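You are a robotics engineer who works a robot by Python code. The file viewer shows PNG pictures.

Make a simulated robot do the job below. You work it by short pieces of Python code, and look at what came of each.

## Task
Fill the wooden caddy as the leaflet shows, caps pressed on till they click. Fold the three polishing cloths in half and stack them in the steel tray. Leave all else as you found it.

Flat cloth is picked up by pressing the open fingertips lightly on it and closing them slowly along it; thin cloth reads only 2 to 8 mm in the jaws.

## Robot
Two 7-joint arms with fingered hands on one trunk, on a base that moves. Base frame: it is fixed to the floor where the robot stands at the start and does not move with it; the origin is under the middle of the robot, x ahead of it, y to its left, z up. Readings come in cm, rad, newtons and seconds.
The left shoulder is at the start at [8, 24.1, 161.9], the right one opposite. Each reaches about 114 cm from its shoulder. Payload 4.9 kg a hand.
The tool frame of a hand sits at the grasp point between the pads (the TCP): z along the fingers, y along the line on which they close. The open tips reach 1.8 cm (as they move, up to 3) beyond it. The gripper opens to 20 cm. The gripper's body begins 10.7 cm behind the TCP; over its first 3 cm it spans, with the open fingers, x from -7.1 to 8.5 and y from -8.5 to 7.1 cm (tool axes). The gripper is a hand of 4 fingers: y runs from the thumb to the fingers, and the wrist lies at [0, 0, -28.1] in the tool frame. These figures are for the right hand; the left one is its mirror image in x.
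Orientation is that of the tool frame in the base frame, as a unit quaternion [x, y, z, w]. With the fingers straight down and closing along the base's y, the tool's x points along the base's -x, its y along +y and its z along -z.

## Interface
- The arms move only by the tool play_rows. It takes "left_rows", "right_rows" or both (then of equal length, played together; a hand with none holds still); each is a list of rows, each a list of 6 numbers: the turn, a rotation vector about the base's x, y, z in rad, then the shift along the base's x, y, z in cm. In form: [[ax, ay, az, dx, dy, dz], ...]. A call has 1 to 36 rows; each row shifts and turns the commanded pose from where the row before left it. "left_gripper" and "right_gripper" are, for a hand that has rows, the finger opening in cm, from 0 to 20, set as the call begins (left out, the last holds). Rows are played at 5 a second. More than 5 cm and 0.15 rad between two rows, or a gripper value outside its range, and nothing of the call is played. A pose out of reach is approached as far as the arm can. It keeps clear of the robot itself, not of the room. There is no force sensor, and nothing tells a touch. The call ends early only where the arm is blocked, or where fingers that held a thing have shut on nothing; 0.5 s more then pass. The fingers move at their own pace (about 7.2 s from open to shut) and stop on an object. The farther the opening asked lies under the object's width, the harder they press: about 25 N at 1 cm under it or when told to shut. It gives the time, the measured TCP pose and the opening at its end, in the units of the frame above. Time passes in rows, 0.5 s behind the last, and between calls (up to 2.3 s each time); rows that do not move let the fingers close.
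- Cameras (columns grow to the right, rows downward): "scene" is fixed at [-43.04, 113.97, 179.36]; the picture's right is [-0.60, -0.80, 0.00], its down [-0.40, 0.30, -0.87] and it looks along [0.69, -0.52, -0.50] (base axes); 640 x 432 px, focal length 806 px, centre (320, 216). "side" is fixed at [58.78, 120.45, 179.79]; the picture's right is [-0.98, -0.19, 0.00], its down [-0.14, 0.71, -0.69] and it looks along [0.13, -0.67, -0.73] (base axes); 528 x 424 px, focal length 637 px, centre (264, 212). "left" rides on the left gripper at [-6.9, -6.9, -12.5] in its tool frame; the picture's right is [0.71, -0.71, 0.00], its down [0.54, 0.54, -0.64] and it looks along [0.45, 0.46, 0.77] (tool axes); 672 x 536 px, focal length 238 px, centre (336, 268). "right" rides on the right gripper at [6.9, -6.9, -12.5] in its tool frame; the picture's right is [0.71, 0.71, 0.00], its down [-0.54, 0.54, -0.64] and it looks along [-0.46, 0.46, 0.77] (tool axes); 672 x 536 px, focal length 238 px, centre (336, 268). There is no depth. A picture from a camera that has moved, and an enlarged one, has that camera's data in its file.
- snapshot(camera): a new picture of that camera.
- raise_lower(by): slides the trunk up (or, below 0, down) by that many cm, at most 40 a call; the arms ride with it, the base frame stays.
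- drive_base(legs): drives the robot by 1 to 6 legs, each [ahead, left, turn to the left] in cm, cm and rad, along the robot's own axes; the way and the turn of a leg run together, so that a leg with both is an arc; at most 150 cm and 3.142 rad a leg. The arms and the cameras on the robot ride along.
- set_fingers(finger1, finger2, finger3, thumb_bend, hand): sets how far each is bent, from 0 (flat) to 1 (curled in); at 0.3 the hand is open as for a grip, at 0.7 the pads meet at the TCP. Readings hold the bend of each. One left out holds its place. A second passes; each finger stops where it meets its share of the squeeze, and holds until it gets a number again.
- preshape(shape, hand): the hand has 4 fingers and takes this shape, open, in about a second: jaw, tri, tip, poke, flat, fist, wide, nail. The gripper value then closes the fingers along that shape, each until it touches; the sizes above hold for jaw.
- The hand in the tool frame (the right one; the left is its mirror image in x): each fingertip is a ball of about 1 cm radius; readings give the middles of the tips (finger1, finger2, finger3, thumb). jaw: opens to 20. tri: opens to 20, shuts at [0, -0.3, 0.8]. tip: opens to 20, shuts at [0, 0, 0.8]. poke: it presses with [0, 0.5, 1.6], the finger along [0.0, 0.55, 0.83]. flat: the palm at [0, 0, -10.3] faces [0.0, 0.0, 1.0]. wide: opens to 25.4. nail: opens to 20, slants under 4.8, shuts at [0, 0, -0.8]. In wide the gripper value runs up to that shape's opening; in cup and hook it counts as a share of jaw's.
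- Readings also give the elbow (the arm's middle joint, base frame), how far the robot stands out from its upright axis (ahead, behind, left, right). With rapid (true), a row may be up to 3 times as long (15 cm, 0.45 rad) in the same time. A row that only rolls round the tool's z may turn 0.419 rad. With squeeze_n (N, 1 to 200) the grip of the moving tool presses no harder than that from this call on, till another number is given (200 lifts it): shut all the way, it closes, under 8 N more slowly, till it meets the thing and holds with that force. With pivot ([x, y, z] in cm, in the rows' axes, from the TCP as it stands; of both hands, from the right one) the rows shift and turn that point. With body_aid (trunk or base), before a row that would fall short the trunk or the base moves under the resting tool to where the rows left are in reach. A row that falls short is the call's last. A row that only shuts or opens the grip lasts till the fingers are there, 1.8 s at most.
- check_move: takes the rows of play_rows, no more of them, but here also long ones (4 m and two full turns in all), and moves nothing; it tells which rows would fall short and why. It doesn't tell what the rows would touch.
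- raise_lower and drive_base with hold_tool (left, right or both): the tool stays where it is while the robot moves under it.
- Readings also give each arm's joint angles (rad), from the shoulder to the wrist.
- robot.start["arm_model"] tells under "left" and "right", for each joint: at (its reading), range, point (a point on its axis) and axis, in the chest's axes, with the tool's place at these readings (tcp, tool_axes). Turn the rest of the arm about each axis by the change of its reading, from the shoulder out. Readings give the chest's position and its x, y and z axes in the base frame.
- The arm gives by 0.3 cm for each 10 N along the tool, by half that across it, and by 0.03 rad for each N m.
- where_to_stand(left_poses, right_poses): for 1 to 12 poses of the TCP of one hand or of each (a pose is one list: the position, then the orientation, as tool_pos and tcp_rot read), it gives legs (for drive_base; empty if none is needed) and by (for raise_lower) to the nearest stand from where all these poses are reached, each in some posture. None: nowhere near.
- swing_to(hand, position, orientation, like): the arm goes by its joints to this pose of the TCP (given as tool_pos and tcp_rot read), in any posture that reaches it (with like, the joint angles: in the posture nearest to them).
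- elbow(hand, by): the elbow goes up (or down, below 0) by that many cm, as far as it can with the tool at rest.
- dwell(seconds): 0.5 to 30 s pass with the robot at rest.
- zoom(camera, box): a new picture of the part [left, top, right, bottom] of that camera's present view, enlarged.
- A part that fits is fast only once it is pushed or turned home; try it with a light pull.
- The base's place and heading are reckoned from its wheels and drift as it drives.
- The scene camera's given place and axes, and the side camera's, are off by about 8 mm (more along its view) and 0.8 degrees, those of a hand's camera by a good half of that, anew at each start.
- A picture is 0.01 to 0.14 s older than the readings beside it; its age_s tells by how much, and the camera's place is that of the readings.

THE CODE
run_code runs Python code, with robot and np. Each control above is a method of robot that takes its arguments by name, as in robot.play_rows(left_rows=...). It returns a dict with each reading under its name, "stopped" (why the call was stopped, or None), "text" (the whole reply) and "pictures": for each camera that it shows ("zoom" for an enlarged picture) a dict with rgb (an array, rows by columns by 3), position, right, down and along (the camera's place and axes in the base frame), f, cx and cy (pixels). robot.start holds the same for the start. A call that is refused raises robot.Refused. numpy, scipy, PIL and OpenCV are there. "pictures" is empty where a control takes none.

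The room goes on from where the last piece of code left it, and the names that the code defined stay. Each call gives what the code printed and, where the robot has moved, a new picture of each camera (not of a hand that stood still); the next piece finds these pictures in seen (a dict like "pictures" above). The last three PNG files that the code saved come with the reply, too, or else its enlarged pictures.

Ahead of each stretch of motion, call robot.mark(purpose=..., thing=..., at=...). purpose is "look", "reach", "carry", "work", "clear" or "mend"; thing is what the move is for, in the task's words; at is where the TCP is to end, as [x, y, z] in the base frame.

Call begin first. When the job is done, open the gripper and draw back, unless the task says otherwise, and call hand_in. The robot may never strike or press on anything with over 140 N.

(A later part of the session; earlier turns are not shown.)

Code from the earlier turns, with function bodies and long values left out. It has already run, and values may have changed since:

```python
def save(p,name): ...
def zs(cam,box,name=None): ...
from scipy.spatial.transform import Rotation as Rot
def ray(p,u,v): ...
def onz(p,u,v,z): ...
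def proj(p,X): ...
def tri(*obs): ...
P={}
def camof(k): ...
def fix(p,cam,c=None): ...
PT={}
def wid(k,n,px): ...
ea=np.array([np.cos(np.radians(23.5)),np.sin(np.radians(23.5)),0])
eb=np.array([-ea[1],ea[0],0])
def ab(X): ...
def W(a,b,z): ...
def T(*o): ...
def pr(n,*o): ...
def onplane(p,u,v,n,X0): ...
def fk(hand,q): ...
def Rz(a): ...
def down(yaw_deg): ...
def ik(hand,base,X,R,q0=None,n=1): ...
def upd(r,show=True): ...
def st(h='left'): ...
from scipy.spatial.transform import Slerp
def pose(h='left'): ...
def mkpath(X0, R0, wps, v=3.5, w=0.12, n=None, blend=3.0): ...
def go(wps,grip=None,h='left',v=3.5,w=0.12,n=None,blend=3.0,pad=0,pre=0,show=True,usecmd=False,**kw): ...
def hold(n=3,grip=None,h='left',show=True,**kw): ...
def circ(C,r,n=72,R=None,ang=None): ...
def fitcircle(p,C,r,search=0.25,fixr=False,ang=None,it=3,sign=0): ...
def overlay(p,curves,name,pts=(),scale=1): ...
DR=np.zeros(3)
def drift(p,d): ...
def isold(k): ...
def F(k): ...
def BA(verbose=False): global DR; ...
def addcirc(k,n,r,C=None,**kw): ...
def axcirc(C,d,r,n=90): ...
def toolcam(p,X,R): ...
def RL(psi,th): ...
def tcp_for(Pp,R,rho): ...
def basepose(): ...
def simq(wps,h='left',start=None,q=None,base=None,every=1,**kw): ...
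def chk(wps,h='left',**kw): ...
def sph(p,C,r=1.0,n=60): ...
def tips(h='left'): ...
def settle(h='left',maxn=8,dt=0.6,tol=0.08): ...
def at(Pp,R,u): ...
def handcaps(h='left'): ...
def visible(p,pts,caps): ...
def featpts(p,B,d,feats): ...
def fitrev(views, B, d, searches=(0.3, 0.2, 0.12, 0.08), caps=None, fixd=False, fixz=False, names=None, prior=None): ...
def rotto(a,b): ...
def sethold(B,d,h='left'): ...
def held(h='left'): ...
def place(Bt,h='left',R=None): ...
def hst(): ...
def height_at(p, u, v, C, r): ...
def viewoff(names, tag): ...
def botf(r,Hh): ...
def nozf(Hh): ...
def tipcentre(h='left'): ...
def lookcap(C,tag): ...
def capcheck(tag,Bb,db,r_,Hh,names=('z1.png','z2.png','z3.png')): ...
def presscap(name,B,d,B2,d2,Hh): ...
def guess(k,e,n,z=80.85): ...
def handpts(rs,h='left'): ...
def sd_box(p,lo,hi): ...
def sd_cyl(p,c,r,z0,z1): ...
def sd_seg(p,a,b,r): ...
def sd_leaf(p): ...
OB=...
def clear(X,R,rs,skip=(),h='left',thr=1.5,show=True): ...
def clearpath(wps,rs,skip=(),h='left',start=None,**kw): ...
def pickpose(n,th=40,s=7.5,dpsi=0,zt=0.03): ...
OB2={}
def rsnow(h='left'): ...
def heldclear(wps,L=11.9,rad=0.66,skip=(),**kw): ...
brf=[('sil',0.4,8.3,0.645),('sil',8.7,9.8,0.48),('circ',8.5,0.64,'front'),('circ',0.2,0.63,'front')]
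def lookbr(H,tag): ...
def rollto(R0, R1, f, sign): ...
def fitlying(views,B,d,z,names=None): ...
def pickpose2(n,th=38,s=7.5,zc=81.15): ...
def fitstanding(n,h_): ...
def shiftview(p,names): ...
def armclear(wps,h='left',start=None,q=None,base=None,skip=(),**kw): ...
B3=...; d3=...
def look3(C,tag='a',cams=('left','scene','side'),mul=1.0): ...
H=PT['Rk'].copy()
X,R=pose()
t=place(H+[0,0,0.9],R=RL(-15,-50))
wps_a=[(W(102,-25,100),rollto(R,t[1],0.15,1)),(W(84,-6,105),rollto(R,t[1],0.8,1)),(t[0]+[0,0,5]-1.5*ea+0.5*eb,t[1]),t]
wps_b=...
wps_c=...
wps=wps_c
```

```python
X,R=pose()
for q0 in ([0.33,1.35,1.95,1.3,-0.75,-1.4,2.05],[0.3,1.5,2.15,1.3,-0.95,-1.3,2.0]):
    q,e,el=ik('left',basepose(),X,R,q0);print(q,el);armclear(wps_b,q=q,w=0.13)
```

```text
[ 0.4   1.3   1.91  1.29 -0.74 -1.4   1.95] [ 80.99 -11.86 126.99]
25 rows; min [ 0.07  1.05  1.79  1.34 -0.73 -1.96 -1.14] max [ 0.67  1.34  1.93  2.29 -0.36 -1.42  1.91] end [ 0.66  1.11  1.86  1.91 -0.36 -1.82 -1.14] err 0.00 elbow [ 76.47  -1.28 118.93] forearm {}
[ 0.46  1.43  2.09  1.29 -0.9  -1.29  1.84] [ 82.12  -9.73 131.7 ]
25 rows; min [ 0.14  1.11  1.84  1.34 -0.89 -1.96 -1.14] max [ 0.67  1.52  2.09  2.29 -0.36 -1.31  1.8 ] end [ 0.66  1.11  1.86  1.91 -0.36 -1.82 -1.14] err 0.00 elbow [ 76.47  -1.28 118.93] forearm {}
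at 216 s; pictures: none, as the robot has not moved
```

```python
def fw(Rm,deg): return Rot.from_rotvec(-eb*np.radians(deg)).as_matrix()@Rm
for dg in(10,20):
    wps=[(W(100,-29,97),fw(rollto(R,t[1],0.1,1),dg/3)),(W(81,-21,99),fw(rollto(R,t[1],0.5,1),dg)),(W(78,-3,97),fw(rollto(R,t[1],0.9,1),dg/2)),(t[0]+[0,0,2.5]-2*ea+0.5*eb,t[1]),t]
    armclear(wps,w=0.13);clearpath(wps,rsnow(),w=0.13);heldclear(wps,w=0.13);globals()['wps%d'%dg]=wps
```

```text
26 rows; min [-0.13  0.16  1.2   1.34 -0.54 -1.96 -0.31] max [ 0.72  1.16  1.85  2.32  0.62 -1.52  2.04] end [ 0.71  0.37  1.2   1.91  0.39 -1.81 -0.31] err 0.00 elbow [54.45 -3.99 98.73] forearm {}
clearance 26 rows {}
held clearance {'caddy': (0.9, 25)}
26 rows; min [-0.17  0.15  1.22  1.34 -0.53 -1.89 -0.32] max [ 0.71  1.16  2.03  2.32  0.7  -1.52  2.03] end [ 0.7   0.38  1.22  1.91  0.38 -1.81 -0.32] err 0.00 elbow [54.83 -4.07 98.87] forearm {}
clearance 26 rows {}
held clearance {'caddy': (0.9, 25)}
at 216 s; pictures: none, as the robot has not moved
```

```python
robot.mark(purpose='carry',thing='black brush',at=list(place([H[0],H[1],81.5],R=t[1])[0]))
r=go(wps20,w=0.13);hst()
V=lookbr(H,'kb4')
B,d=fitrev([(p,brf) for p in V],*held(),caps=handcaps(),searches=(0.5,0.35,0.2,0.12,0.08),names=['z1.png','z2.png','z3.png']);print(ab(H))
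```

```text
t 223.0 left [76.34, 36.66, 92.52] ab [84.63  3.18 92.52] [0.28, 0.886, 0.142, 0.34] gap 1.56 fingers bend [0.66, 0.65, 0.64, 0.64]
  tips [[-1.91, -0.05, 1.05], [0.05, 1.97, 0.88], [2.4, 0.02, 0.77], [-0.01, -2.52, 0.82]] q [-0.387, -0.466, 1.78, 1.913, 0.915, -1.33, 0.298] el [27.9, 8.1, 100.4] base [18.87, -28.08, -0.514] chest [19.23, -27.85, 139.9]
held [86.76  2.7  85.28] tilt [0.11 0.15] tips z [np.float64(92.73), np.float64(92.72), np.float64(90.71), np.float64(90.81)]
B [77.55 36.62 85.25] ab [85.72  2.66 85.25] axis(ab) deg [ 6.83 -0.4 ] [(34, 0.011), (45, 0.019), (74, 0.007)]
[86.75  2.8  84.33]
at 223 s; pictures: scene, left, side, z1.png, z2.png, z3.png
```

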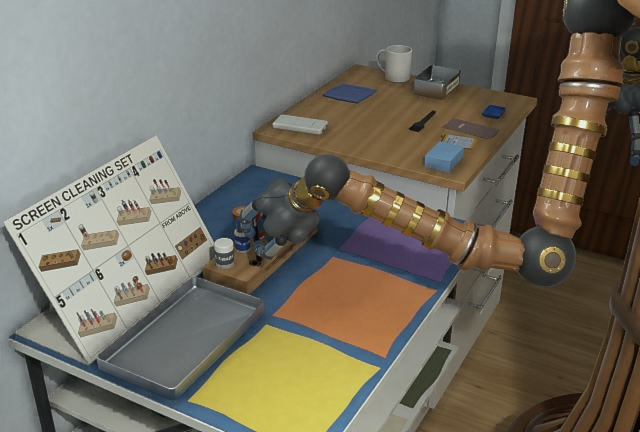

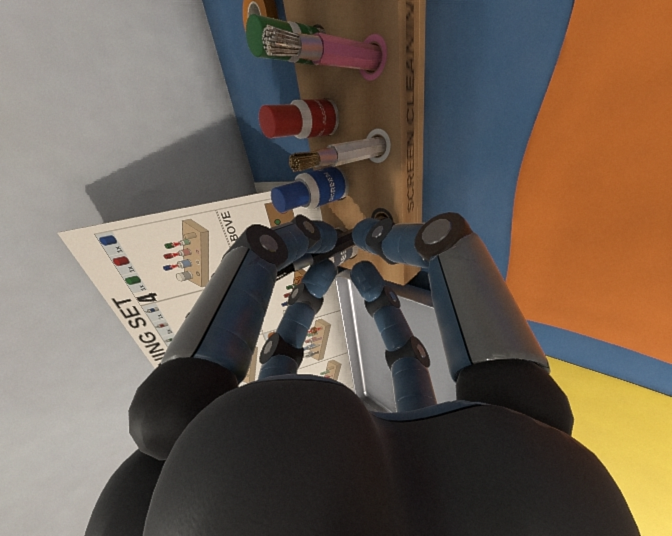

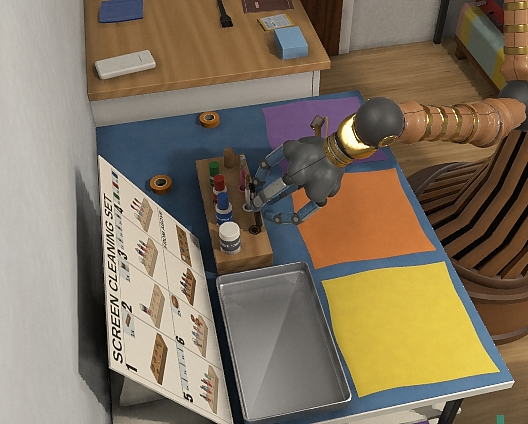

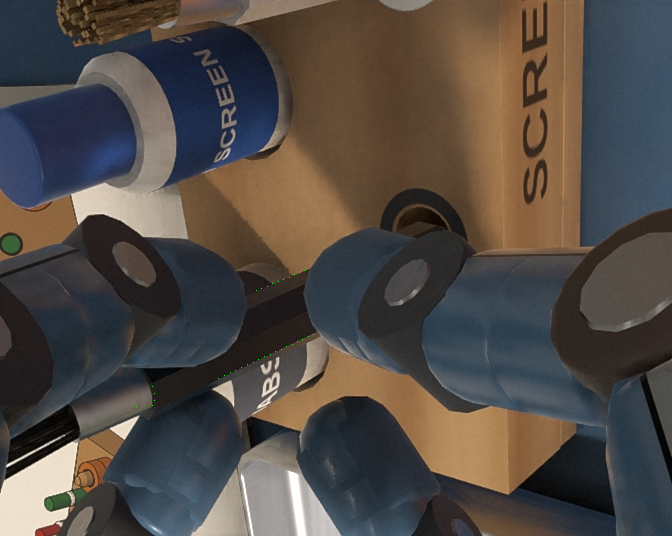

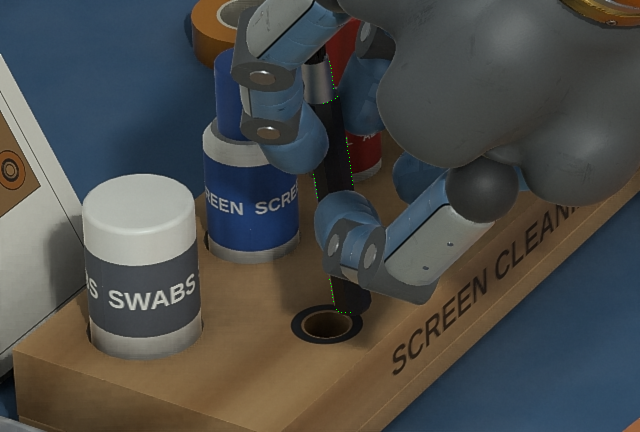

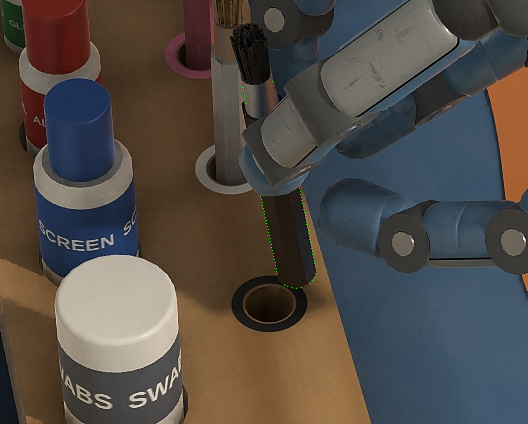

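```python
print(B,d,H, ab(H))
import inspect
```

```text
[77.55 36.62 85.25] [0.11 0.04 0.99] [78.44 37.16 84.33] [86.75  2.8  84.33]
at 223 s; pictures: none, as the robot has not moved
```

```python
sethold(B,d)
robot.mark(purpose='carry',thing='black brush',at=list(place(H+[0,0,0.25])[0]))
clear(*place(H+[0,0,0.25]),rsnow(),thr=2)
clear(*place([H[0],H[1],81.55]),rsnow(),thr=2)
go([place(H+[0,0,0.25])],n=3)
V=lookbr(H,'kb5')
print(brf)
```

```text
{}
{'caddy': (1.44, 0)}
t 223.9 left [76.42, 36.87, 91.66] ab [84.78  3.34 91.66] [0.28, 0.863, 0.179, 0.381] gap 1.56 fingers bend [0.66, 0.65, 0.64, 0.64]
  tips [[-1.91, -0.05, 1.05], [0.05, 1.97, 0.88], [2.4, 0.02, 0.77], [-0.01, -2.52, 0.82]] q [-0.272, -0.379, 1.731, 1.902, 0.937, -1.241, 0.147] el [28.5, 4.3, 98.6] base [18.87, -28.08, -0.514] chest [19.23, -27.88, 139.9]
[('sil', 0.4, 8.3, 0.645), ('sil', 8.7, 9.8, 0.48), ('circ', 8.5, 0.64, 'front'), ('circ', 0.2, 0.63, 'front')]
at 224 s; pictures: scene, left, side, 578_zoom.png, 580_zoom.png, 581_zoom.png
```

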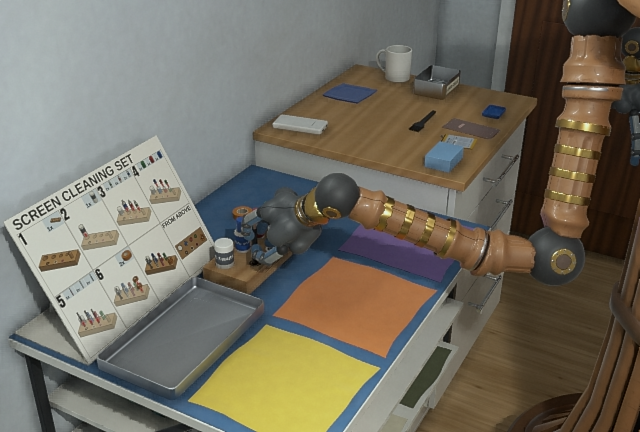

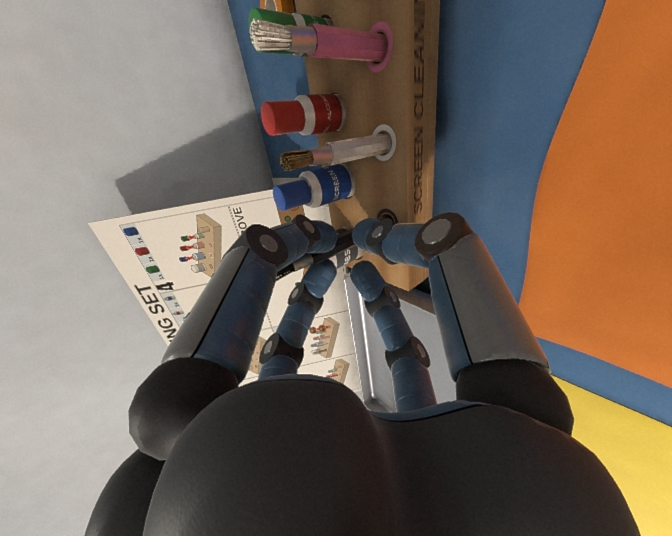

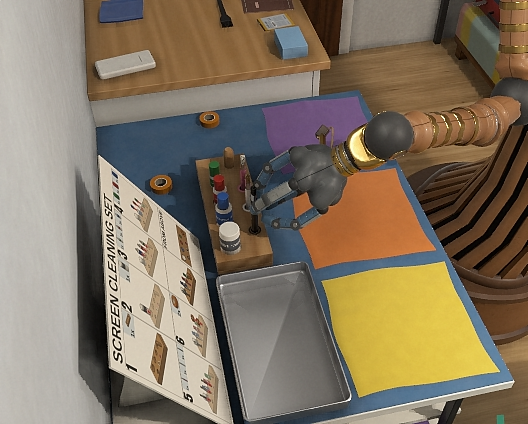

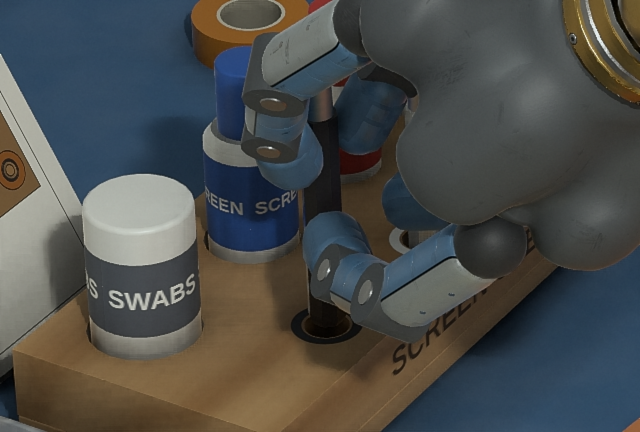

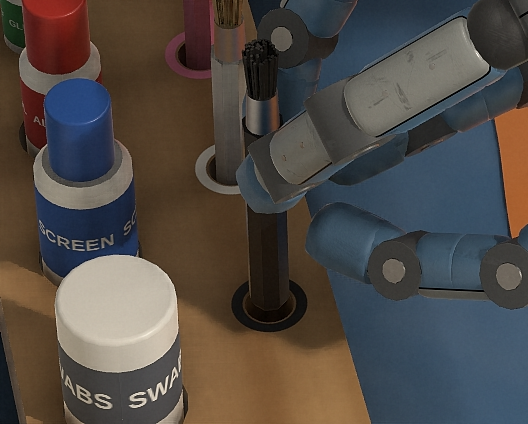

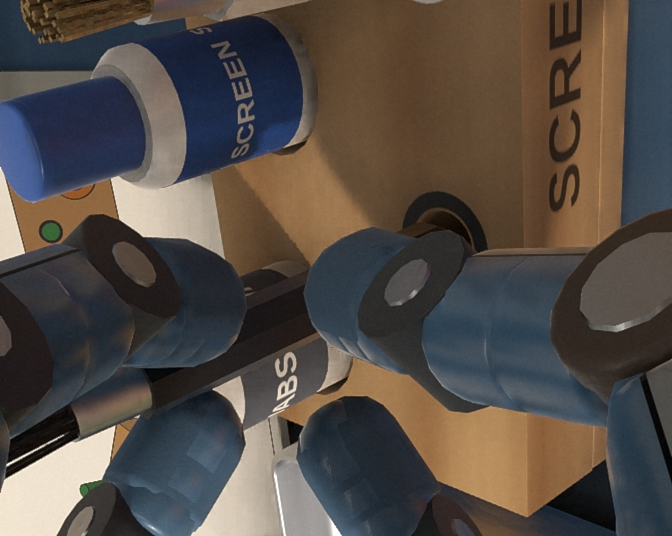

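```python
B,d=fitrev([(p,brf) for p in V],*held(),caps=handcaps(),names=['o1.png','o2.png','o3.png'])
print(ab(H))
```

```text
B [78.4  37.12 84.62] ab [86.7   2.78 84.62] axis(ab) deg [0.12 0.05] [(34, 0.008), (48, 0.013), (81, 0.009)]
[86.75  2.8  84.33]
at 224 s; pictures: o1.png, o2.png, o3.png
```

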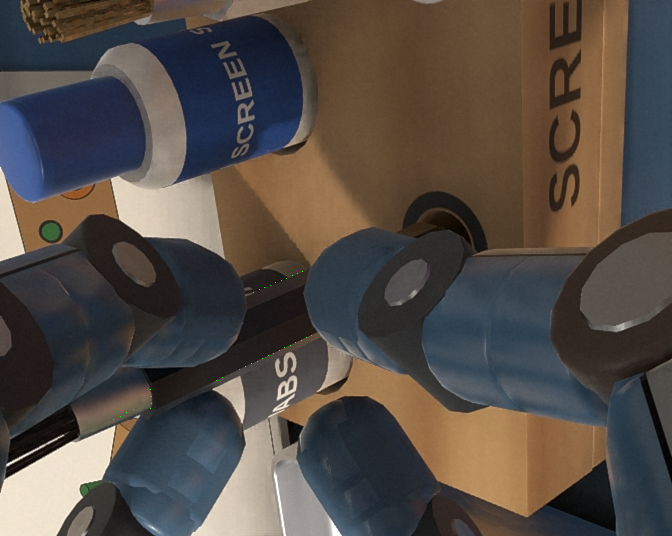

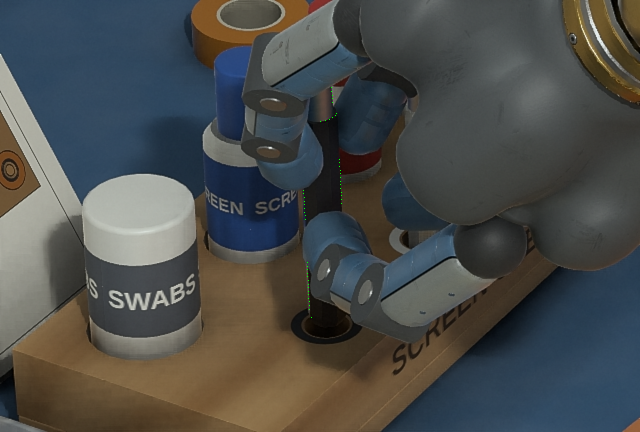

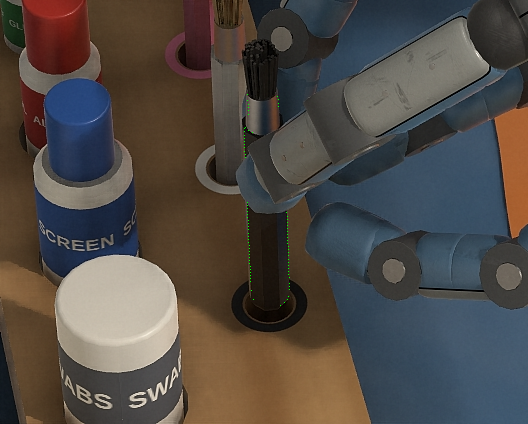

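```python
sethold(B,d)
robot.mark(purpose='carry',thing='black brush',at=list(place([H[0],H[1],81.55])[0]))
go([place(H+[0,0,-0.3]),place([H[0],H[1],81.55])],v=0.9,blend=0.2)
V=lookbr(H,'kb6')
B,d=fitrev([(p,brf) for p in V],*held(),caps=handcaps())
```

```text
t 226.1 left [76.37, 36.94, 88.6] ab [84.77  3.42 88.6 ] [0.278, 0.862, 0.178, 0.384] gap 1.56 fingers bend [0.66, 0.65, 0.64, 0.64]
  tips [[-1.91, -0.05, 1.05], [0.05, 1.97, 0.88], [2.4, 0.02, 0.77], [-0.01, -2.52, 0.82]] q [-0.237, -0.351, 1.7, 1.845, 0.942, -1.203, 0.08] el [28.9, 3.1, 98.1] base [18.87, -28.08, -0.514] chest [19.22, -27.87, 139.9]
B [78.4  37.   81.56] ab [86.65  2.67 81.56] axis(ab) deg [0.47 1.88] [(34, 0.013), (41, 0.015), (60, 0.034)]
at 226 s; pictures: scene, left, side, 587_zoom.png, 589_zoom.png, 590_zoom.png
```

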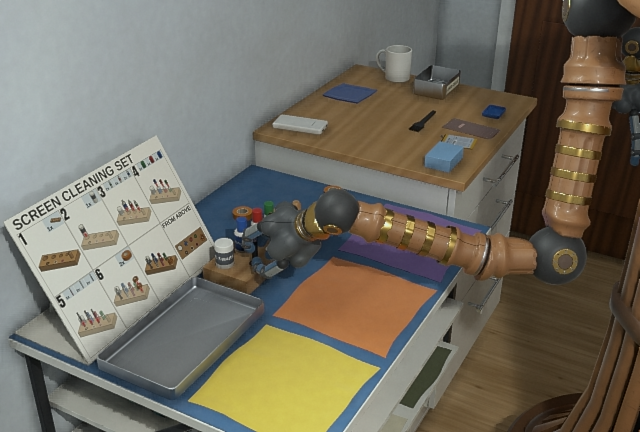

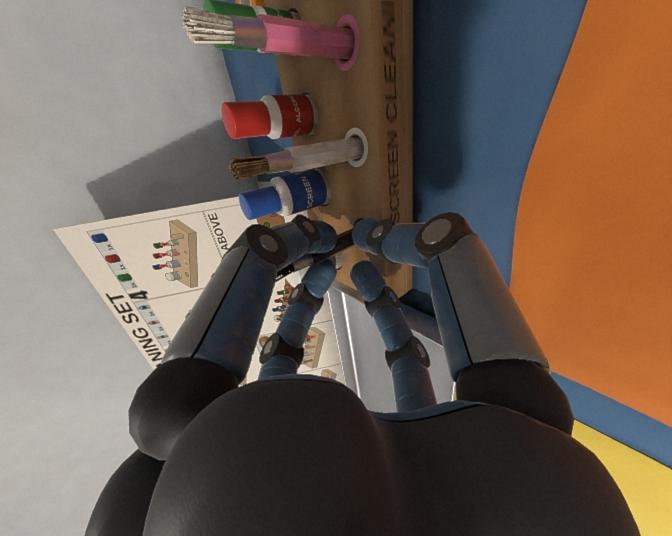

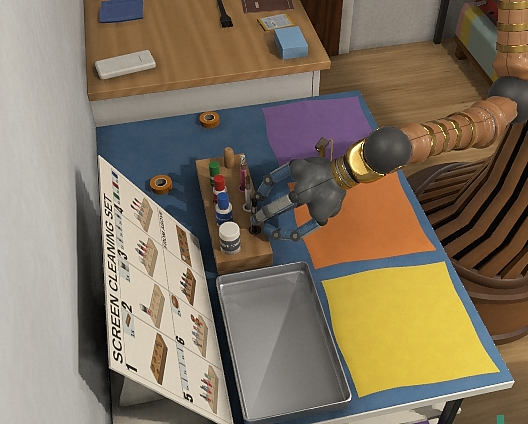

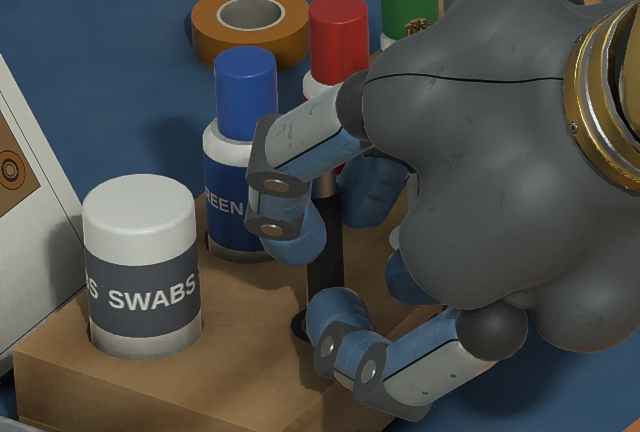

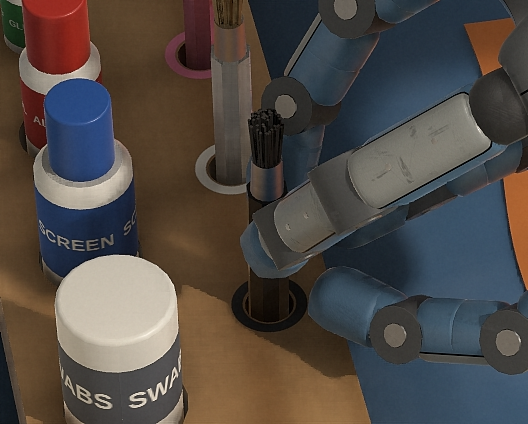

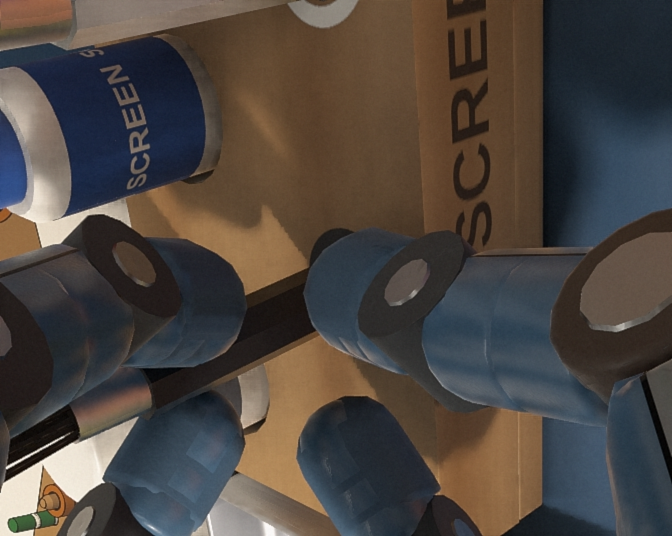

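```python
X,R=pose()
u=-R[:,2].copy();u[2]=0;u/=np.linalg.norm(u)
clear(X,R,[2.65]*4)
tgt=X+4*u+[0,0,3]
clearpath([(tgt,None)],[2.65]*4)
robot.mark(purpose='clear',thing='black brush',at=list(tgt))
hold(4,grip=3.3)
print(tips())
```

```text
{'caddy': (1.26, 0)}
clearance 3 rows {'caddy': (1.53, 0, 0)}
t 227.6 left [76.39, 37.0, 88.51] ab [84.81  3.47 88.51] [0.279, 0.862, 0.177, 0.384] gap 3.31 jaw bend [0.63, 0.63, 0.63, 0.63]
  tips [[-2.64, 0.02, 0.91], [0.0, 2.65, 0.79], [2.62, -0.03, 0.75], [0.06, -2.67, 0.74]] q [-0.241, -0.353, 1.7, 1.841, 0.944, -1.201, 0.08] el [28.9, 3.2, 98.1] base [18.87, -28.08, -0.514] chest [19.22, -27.87, 139.9]
[array([78.54, 35.47, 89.42]), array([77.91, 39.14, 89.38]), array([75.51, 38.66, 86.54]), array([76.  , 35.02, 86.61])]
at 228 s; pictures: scene, left, side
```

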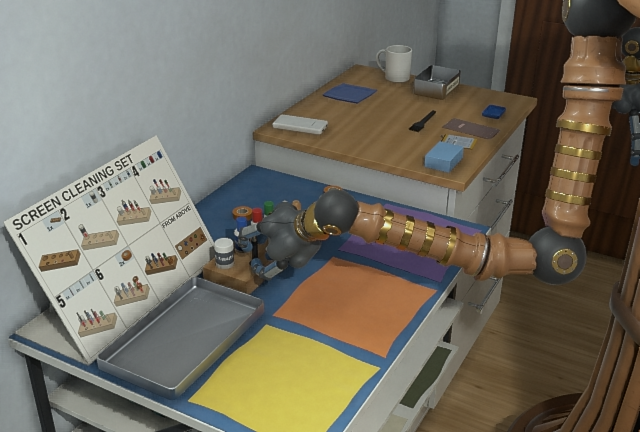

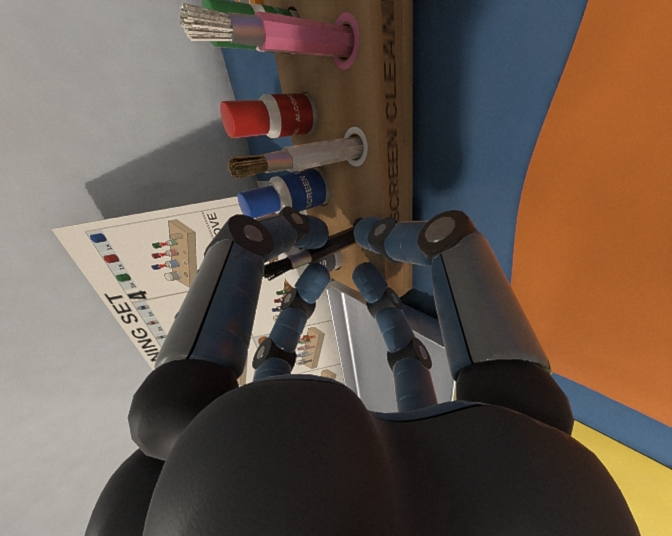

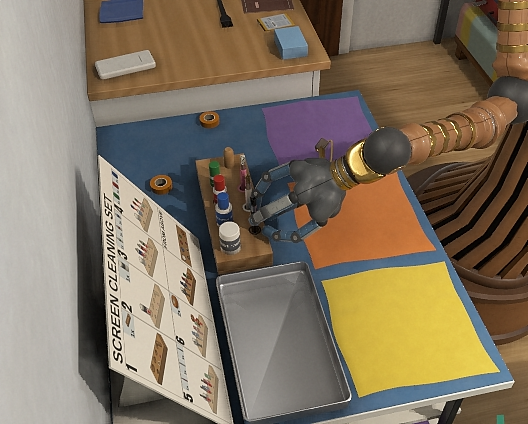

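```python
OB['in_black']=OB2['in_black']
print(OB.keys())
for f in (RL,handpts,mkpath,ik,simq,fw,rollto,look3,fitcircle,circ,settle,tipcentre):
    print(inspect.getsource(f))
pg=PT['peg'].copy();print(pg,PT['tapeA'],PT['tapeB'])
for psi in range(0,90,8):
    R=RL(psi,0)
    print(psi, ab(R[:,1])[:2], end=' ')
    o={}
    for z in (86.15,87.65):
        for rs in (3.42,4.0):
            o[(z,rs)]=clear(np.array([pg[0],pg[1],z]),R,[rs]*4,skip=('caddy','tapeA','tapeB','peg','table'),thr=2,show=False)
    print(o)
```

```text
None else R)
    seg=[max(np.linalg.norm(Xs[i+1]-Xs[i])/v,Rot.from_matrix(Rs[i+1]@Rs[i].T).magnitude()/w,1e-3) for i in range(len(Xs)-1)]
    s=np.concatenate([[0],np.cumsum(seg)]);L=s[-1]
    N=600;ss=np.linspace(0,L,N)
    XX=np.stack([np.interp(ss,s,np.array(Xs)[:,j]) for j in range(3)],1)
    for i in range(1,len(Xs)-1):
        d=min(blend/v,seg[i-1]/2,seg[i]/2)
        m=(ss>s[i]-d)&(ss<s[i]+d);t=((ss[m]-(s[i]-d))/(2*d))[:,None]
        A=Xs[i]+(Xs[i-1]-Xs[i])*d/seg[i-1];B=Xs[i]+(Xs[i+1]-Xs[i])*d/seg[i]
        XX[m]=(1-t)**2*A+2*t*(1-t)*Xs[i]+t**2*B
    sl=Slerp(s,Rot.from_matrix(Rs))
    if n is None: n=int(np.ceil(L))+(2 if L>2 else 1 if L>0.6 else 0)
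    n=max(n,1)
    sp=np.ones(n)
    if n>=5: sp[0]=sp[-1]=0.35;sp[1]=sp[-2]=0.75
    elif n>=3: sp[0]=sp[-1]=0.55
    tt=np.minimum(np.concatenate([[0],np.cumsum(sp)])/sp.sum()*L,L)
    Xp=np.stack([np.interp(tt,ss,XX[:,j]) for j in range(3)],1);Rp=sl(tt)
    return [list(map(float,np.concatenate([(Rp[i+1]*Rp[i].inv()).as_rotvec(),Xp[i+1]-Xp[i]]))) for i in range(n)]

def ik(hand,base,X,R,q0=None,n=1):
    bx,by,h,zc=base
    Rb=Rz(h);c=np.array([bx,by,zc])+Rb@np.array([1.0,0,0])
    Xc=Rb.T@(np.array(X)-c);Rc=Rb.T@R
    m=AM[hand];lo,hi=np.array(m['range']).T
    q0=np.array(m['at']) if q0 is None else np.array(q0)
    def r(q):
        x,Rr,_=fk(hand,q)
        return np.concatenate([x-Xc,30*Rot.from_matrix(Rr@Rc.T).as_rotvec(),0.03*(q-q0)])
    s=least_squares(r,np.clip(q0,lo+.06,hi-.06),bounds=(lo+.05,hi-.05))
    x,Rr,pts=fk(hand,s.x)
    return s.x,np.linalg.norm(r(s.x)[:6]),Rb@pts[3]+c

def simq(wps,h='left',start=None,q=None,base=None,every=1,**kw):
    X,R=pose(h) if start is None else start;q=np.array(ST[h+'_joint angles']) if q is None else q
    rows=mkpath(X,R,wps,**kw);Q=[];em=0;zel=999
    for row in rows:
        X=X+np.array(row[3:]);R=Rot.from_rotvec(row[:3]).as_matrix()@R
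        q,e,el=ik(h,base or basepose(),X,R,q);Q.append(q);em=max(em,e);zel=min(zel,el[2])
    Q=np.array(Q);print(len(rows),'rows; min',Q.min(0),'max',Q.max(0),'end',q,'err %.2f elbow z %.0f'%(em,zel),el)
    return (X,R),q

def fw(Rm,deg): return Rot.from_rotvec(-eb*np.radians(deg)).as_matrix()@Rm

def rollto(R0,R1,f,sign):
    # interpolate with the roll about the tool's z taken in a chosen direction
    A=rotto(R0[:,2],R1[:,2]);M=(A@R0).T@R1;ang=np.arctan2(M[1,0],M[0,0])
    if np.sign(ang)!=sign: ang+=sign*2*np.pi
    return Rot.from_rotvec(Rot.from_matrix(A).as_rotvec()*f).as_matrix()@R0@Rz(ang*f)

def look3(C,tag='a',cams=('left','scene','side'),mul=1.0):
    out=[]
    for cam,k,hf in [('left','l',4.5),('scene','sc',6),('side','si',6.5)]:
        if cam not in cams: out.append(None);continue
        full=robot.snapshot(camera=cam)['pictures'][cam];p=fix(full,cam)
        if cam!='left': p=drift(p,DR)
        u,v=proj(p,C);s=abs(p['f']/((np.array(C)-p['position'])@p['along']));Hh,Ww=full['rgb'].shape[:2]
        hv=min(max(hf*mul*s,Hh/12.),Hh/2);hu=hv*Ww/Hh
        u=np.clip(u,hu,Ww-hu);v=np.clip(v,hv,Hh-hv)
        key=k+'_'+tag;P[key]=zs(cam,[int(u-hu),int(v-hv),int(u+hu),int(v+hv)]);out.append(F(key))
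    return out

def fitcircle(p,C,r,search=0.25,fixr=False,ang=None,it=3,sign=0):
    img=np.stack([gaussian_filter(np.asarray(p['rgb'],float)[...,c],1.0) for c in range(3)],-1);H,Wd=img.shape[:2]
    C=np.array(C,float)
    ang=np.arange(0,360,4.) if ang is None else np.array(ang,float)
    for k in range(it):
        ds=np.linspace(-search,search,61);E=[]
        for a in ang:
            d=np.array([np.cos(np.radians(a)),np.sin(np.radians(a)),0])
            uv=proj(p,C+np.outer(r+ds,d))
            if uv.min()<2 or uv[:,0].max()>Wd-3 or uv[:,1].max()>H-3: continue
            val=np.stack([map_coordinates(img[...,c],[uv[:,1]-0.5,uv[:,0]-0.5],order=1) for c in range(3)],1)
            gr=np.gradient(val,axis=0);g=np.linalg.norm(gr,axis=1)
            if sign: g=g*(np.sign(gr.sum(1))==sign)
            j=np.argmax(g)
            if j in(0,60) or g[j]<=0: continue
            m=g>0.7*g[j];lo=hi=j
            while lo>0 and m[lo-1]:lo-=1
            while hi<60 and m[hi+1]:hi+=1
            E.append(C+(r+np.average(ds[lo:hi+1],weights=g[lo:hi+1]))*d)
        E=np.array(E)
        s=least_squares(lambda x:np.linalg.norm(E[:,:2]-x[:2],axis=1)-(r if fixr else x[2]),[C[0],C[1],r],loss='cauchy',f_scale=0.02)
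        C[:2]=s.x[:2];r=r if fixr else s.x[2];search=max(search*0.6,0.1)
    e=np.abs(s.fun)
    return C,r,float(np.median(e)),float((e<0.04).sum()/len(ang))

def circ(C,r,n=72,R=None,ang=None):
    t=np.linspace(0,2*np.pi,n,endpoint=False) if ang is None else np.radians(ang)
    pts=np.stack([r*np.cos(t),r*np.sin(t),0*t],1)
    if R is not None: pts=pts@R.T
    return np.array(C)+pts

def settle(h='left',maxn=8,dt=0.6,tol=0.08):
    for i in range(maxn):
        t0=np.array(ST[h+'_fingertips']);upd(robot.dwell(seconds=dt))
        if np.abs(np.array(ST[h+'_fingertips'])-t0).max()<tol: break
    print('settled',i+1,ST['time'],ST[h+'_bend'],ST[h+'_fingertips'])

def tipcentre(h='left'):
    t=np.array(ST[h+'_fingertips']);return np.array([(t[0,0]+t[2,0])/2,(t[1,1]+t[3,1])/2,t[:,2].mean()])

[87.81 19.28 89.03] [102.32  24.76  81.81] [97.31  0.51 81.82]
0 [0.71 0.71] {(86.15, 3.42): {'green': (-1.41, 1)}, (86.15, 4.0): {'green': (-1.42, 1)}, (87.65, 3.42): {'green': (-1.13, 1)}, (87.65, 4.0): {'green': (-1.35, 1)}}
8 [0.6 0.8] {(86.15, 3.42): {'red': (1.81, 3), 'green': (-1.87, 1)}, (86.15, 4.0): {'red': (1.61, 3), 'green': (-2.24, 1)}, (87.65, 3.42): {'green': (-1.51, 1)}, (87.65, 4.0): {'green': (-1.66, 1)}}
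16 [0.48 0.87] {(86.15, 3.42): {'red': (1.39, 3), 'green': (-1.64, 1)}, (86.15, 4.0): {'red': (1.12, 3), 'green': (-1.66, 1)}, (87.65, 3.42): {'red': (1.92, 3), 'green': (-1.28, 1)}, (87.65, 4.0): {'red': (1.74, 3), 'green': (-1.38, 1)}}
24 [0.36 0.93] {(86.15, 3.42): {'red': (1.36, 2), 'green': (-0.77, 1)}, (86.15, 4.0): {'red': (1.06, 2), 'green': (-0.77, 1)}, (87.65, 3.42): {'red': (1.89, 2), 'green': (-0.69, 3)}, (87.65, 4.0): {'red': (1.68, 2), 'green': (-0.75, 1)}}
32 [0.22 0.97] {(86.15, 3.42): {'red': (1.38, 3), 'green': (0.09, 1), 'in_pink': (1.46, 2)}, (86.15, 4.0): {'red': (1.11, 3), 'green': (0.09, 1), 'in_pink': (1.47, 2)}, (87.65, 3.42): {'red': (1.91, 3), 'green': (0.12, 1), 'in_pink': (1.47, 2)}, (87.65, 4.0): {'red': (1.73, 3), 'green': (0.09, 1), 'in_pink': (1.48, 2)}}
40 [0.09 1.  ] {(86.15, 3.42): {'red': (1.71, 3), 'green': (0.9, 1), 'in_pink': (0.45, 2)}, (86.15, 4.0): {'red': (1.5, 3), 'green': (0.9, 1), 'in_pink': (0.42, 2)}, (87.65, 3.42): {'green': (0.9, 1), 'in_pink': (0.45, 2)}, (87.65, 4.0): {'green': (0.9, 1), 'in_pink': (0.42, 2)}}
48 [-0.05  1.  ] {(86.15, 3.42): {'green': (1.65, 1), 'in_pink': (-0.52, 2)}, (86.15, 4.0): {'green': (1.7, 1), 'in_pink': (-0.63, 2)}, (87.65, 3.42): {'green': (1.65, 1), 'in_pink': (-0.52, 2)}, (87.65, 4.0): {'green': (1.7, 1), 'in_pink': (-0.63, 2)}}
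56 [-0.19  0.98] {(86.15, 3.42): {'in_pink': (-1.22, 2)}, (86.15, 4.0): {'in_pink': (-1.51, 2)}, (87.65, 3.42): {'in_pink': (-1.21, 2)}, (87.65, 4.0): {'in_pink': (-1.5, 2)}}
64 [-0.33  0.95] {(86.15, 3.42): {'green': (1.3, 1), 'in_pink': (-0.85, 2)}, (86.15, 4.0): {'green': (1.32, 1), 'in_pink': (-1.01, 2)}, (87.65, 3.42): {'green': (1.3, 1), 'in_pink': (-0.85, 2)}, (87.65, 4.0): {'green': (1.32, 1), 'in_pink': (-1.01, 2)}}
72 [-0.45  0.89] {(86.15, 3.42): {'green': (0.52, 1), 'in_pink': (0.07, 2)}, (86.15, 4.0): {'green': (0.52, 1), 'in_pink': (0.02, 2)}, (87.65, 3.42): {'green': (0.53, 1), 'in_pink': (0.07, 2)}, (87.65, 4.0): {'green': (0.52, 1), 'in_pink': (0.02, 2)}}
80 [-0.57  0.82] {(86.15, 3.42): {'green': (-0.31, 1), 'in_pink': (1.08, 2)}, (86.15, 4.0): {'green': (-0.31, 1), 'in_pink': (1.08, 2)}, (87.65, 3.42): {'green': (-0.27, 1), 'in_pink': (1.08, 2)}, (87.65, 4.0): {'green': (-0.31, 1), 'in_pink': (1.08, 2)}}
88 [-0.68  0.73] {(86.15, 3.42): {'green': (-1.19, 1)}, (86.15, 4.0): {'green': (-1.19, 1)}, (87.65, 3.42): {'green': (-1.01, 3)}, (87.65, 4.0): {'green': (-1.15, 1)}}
at 228 s; pictures: none, as the robot has not moved
```

```python
print(OB.keys())
print(np.round(handpts([4.0]*4,'left')[:14],2))
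tb=PT['tapeB']
for psi in (90,):
  for th in (0,4,6,8,10,12):
    for dl in (0,0.5,1.0):
        R=RL(psi,-th)
        X=np.array([tb[0],tb[1],81.35+3.8*0.707*np.sin(np.radians(th))])+dl*eb-0.8*R[:,2]
        print(th,dl,ab(R[:,2]),[clear(X,R,[rs]*4,skip=('tapeA',),thr=2,show=False) for rs in (4.0,)])
```

```text
dict_keys(['table', 'caddy', 'wall', 'chest', 'box', 'remote', 'leaflet', 'peg', 'jar', 'blue', 'red', 'green', 'tapeA', 'tapeB', 'in_pink', 'in_white', 'in_black'])
[[-4.    0.    0.8   1.    0.  ]
 [-4.29  0.    0.38  1.02  0.  ]
 [-4.58  0.   -0.03  1.03  0.  ]
 [-4.87  0.   -0.45  1.05  0.  ]
 [-5.16  0.   -0.87  1.07  0.  ]
 [-5.45  0.   -1.29  1.08  0.  ]
 [-5.74  0.   -1.7   1.1   0.  ]
 [-5.74  0.   -1.7   1.2   1.  ]
 [-6.05  0.   -2.26  1.2   1.  ]
 [-6.36  0.   -2.83  1.2   1.  ]
 [-6.67  0.   -3.39  1.2   1.  ]
 [-6.98  0.   -3.95  1.2   1.  ]
 [-7.28  0.   -4.51  1.2   1.  ]
 [-7.59  0.   -5.07  1.2   1.  ]]
0 0 [ 0.  0. -1.] [{'table': (0.03, 0), 'chest': (-1.0, 2), 'tapeB': (0.5, 0)}]
0 0.5 [ 0.  0. -1.] [{'table': (0.03, 0), 'chest': (-0.74, 3), 'tapeB': (0.16, 0)}]
0 1.0 [ 0.  0. -1.] [{'table': (0.03, 0), 'chest': (-0.24, 3), 'tapeB': (-0.13, 0)}]
4 0 [ 0.    0.07 -1.  ] [{'table': (0.02, 0), 'chest': (-1.32, 2), 'remote': (2.0, 2), 'tapeB': (0.49, 0)}]
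4 0.5 [ 0.    0.07 -1.  ] [{'table': (0.02, 0), 'chest': (-0.9, 2), 'tapeB': (0.16, 0)}]
4 1.0 [ 0.    0.07 -1.  ] [{'table': (0.02, 0), 'chest': (-0.53, 3), 'tapeB': (-0.14, 0)}]
6 0 [ 0.    0.1  -0.99] [{'table': (0.02, 0), 'chest': (-1.47, 2), 'remote': (1.89, 2), 'tapeB': (0.49, 0)}]
6 0.5 [ 0.    0.1  -0.99] [{'table': (0.02, 0), 'chest': (-1.07, 2), 'tapeB': (0.15, 0)}]
6 1.0 [ 0.    0.1  -0.99] [{'table': (0.02, 0), 'chest': (-0.61, 3), 'tapeB': (-0.14, 0)}]
8 0 [ 0.    0.14 -0.99] [{'table': (0.01, 0), 'chest': (-1.69, 2), 'remote': (1.81, 2), 'tapeB': (0.48, 0)}]
8 0.5 [ 0.    0.14 -0.99] [{'table': (0.01, 0), 'chest': (-1.19, 2), 'tapeB': (0.14, 0)}]
8 1.0 [ 0.    0.14 -0.99] [{'table': (0.01, 0), 'chest': (-0.73, 2), 'tapeB': (-0.15, 0)}]
10 0 [ 0.    0.17 -0.98] [{'table': (0.01, 0), 'chest': (-1.9, 2), 'remote': (1.73, 2), 'tapeB': (0.47, 0)}]
10 0.5 [ 0.    0.17 -0.98] [{'table': (0.01, 0), 'chest': (-1.4, 2), 'remote': (1.99, 2), 'tapeB': (0.13, 0)}]
10 1.0 [ 0.    0.17 -0.98] [{'table': (0.01, 0), 'chest': (-0.9, 2), 'tapeB': (-0.16, 0)}]
12 0 [ 0.    0.21 -0.98] [{'table': (0.0, 0), 'chest': (-1.97, 2), 'remote': (1.63, 2), 'tapeB': (0.45, 0)}]
12 0.5 [ 0.    0.21 -0.98] [{'table': (0.0, 0), 'chest': (-1.61, 2), 'remote': (1.86, 2), 'tapeB': (0.12, 0)}]
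12 1.0 [ 0.    0.21 -0.98] [{'table': (0.0, 0), 'chest': (-1.11, 2), 'tapeB': (-0.17, 0)}]
at 228 s; pictures: none, as the robot has not moved
```

```python
def leanb(R,th): return Rot.from_rotvec(-ea*np.radians(th)).as_matrix()@R   # wrist toward +b
for psi in (0,):
  for th in (0,4,6,8,10,12,15):
    for dl in (0,0.4):
        R=leanb(RL(psi,0),th)
        X=np.array([tb[0],tb[1],81.35+4.0*0.707*np.sin(np.radians(th))])+dl*eb-0.8*R[:,2]
        print(th,dl,ab(R[:,2]),[clear(X,R,[rs]*4,skip=('tapeA',),thr=2,show=False) for rs in (4.0,)])
X,R=pose()
print(ab(R[:,0]),ab(R[:,1]),ab(R[:,2]))
for psi in (-90,-53,0,37,90):
    print(psi)
    Rt=RL(psi,0)
    mid=Rot.from_matrix([R,Rt]);mid=Slerp([0,1],mid)(0.5).as_matrix()
    armclear([(tgt,None),(W(77,-14,98),mid),(W(88,-34,95),Rt),(W(89.4,-36,83),Rt)])
```

```text
0 0 [ 0.  0. -1.] [{'table': (0.03, 0), 'chest': (-1.0, 2), 'tapeB': (0.5, 0)}]
0 0.4 [ 0.  0. -1.] [{'table': (0.03, 0), 'chest': (-0.84, 3), 'tapeB': (0.23, 0)}]
4 0 [ 0.   -0.07 -1.  ] [{'table': (0.03, 0), 'chest': (-0.91, 3), 'tapeB': (0.49, 0)}]
4 0.4 [ 0.   -0.07 -1.  ] [{'table': (0.03, 0), 'chest': (-0.52, 3), 'tapeB': (0.22, 0)}]
6 0 [ 0.   -0.1  -0.99] [{'table': (0.03, 0), 'chest': (-0.7, 3), 'tapeB': (0.5, 0)}]
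6 0.4 [ 0.   -0.1  -0.99] [{'table': (0.03, 0), 'chest': (-0.3, 3), 'tapeB': (0.24, 0)}]
8 0 [ 0.   -0.14 -0.99] [{'table': (0.03, 0), 'chest': (-0.47, 3), 'tapeB': (0.54, 0)}]
8 0.4 [ 0.   -0.14 -0.99] [{'table': (0.03, 0), 'chest': (-0.07, 3), 'tapeB': (0.28, 0)}]
10 0 [ 0.   -0.17 -0.98] [{'table': (0.03, 0), 'chest': (-0.22, 3), 'tapeB': (0.54, 0)}]
10 0.4 [ 0.   -0.17 -0.98] [{'table': (0.03, 0), 'chest': (0.18, 3), 'tapeB': (0.34, 0)}]
12 0 [ 0.   -0.21 -0.98] [{'table': (0.03, 0), 'chest': (0.01, 3), 'tapeB': (0.53, 0)}]
12 0.4 [ 0.   -0.21 -0.98] [{'table': (0.03, 0), 'chest': (0.41, 3), 'tapeB': (0.43, 0)}]
15 0 [ 0.   -0.26 -0.97] [{'table': (0.03, 0), 'chest': (0.36, 3), 'tapeB': (0.51, 0)}]
15 0.4 [ 0.   -0.26 -0.97] [{'table': (0.03, 0), 'chest': (0.76, 3), 'tapeB': (0.6, 0)}]
[-0.26  0.78 -0.56] [0.63 0.58 0.52] [ 0.73 -0.22 -0.64]
-90
20 rows; min [-1.54 -0.95  1.59  1.58  0.87 -1.82  0.06] max [-0.13 -0.36  1.73  2.24  0.97 -1.22  0.23] end [-1.54 -0.87  1.64  1.58  0.87 -1.63  0.06] err 0.00 elbow [ 57.57  17.4  111.21] forearm {}
-53
20 rows; min [-1.55 -0.83  1.58  1.58  0.75 -1.92  0.08] max [-0.12 -0.36  1.84  2.28  0.96 -1.22  0.71] end [-1.55 -0.77  1.76  1.58  0.75 -1.71  0.63] err 0.00 elbow [ 56.73  14.64 108.2 ] forearm {}
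0
20 rows; min [-1.57 -0.79  1.56  1.58  0.52 -1.96  0.08] max [-0.1  -0.32  1.89  2.33  0.96 -1.22  1.58] end [-1.57 -0.73  1.82  1.58  0.71 -1.74  1.53] err 0.00 elbow [ 56.48  13.44 107.13] forearm {}
37
20 rows; min [-1.57 -0.79  1.48  1.58  0.34 -1.96  0.08] max [-0.04 -0.18  1.88  2.36  0.96 -1.22  2.23] end [-1.57 -0.73  1.81  1.58  0.71 -1.74  2.17] err 0.00 elbow [ 56.49  13.48 107.16] forearm {}
90
24 rows; min [-0.22 -0.36  1.11  1.58 -0.82 -1.96  0.08] max [ 0.15  0.8   1.7   2.39  0.96 -1.22  1.96] end [-0.08  0.73  1.34  1.58 -0.72 -1.73  1.96] err 0.00 elbow [ 65.68 -25.09 107.48] forearm {}
at 228 s; pictures: none, as the robot has not moved
```

```python
Rt=leanb(RL(0,0),13)
Xg=np.array([tb[0],tb[1],81.4+4.0*0.707*np.sin(np.radians(13))])+0.6*eb-0.8*Rt[:,2]
Xh=Xg+2.0*eb+[0,0,9]
print(ab(Xg),ab(Xh))
sl=Slerp([0,1],Rot.from_matrix([R,Rt]))
wps=[(tgt,None),(W(79,-12,96),sl(0.25).as_matrix()),(W(84,-28,96),sl(0.7).as_matrix()),(Xh,Rt)]
chk(wps);armclear(wps);clearpath(wps,[4.0]*4);clearpath(wps[:1],[3.3]*4)
clearpath([(Xg,None)],[4.0]*4,start=(Xh,Rt))
```

```text
[ 89.44 -37.55  82.82] [ 89.44 -35.55  91.82]
every row is in reach
left fingertips at the last pose, as now bent (base frame): [[98.7, 1.9, 91.4], [97.3, 5.2, 90.7], [93.9, 3.8, 90.7], [95.3, 0.4, 91.5]]
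17 rows; min [-1.53 -0.67  1.41  1.71  0.56 -1.87  0.08] max [-0.03 -0.24  2.04  2.28  0.96 -1.22  1.43] end [-1.53 -0.67  2.04  1.71  0.84 -1.84  1.43] err 0.00 elbow [ 54.59  13.21 105.97] forearm {}
clearance 17 rows {'caddy': (0.67, 0, 0), 'jar': (1.81, 0, 0), 'in_white': (1.64, 1, 0), 'in_black': (0.86, 0, 0)}
clearance 3 rows {'caddy': (1.08, 0, 0), 'in_black': (0.39, 0, 0)}
clearance 5 rows {'chest': (0.73, 3, 4), 'table': (0.08, 0, 4), 'tapeB': (0.42, 0, 4)}
at 228 s; pictures: scene, side
```

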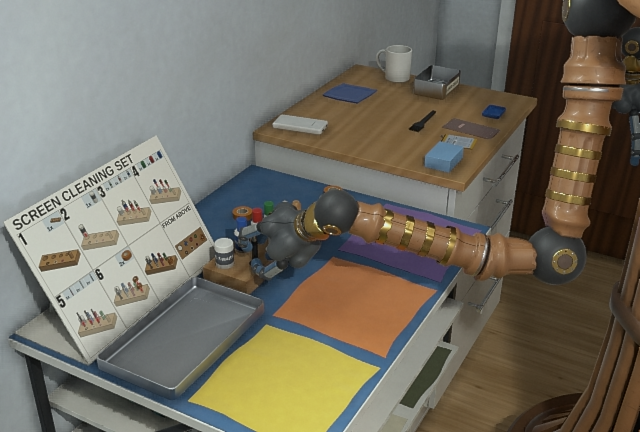

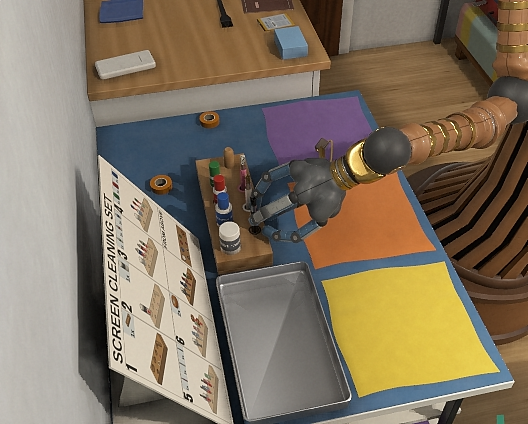

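```python
robot.mark(purpose='reach',thing='tape roll',at=list(Xh))
go(wps,grip=6.0,blend=2.0)
V=look3(PT['tapeB']+[0,0,1],tag='tB1',mul=1.5)
print(fitcircle(V[0],PT['tapeB'],2.425),fitcircle(V[0],PT['tapeB'],1.24),PT['tapeB'])
p=fix(robot.snapshot(camera='left')['pictures']['left'],'left')
overlay(p,[np.array([W(a,-44,z) for a in np.arange(70,110,0.5)]) for z in (89.3,87)]+[circ(PT['tapeB'],2.425)],'o1.png')
```

```text
t 232.0 left [96.25, 3.04, 91.87] ab [ 89.48 -35.59  91.87] [0.185, 0.976, -0.092, 0.063] gap 5.93 jaw bend [0.58, 0.58, 0.58, 0.58]
  tips [[-3.92, 0.1, 0.9], [0.06, 3.89, 0.87], [3.96, -0.04, 0.79], [0.0, -4.04, 0.74]] q [-1.477, -0.759, 1.915, 1.721, 0.935, -1.766, 1.515] el [54.2, 16.7, 108.4] base [18.87, -28.08, -0.514] chest [19.42, -27.88, 139.89]
(array([97.29,  0.6 , 81.82]), np.float64(2.4073279546025614), 0.004222020203510146, 0.9777777777777777) (array([97.29,  0.6 , 81.82]), np.float64(1.2344743931364557), 0.0030165364867466016, 1.0) [97.31  0.51 81.82]
at 232 s; pictures: scene, left, side, o1.png
```

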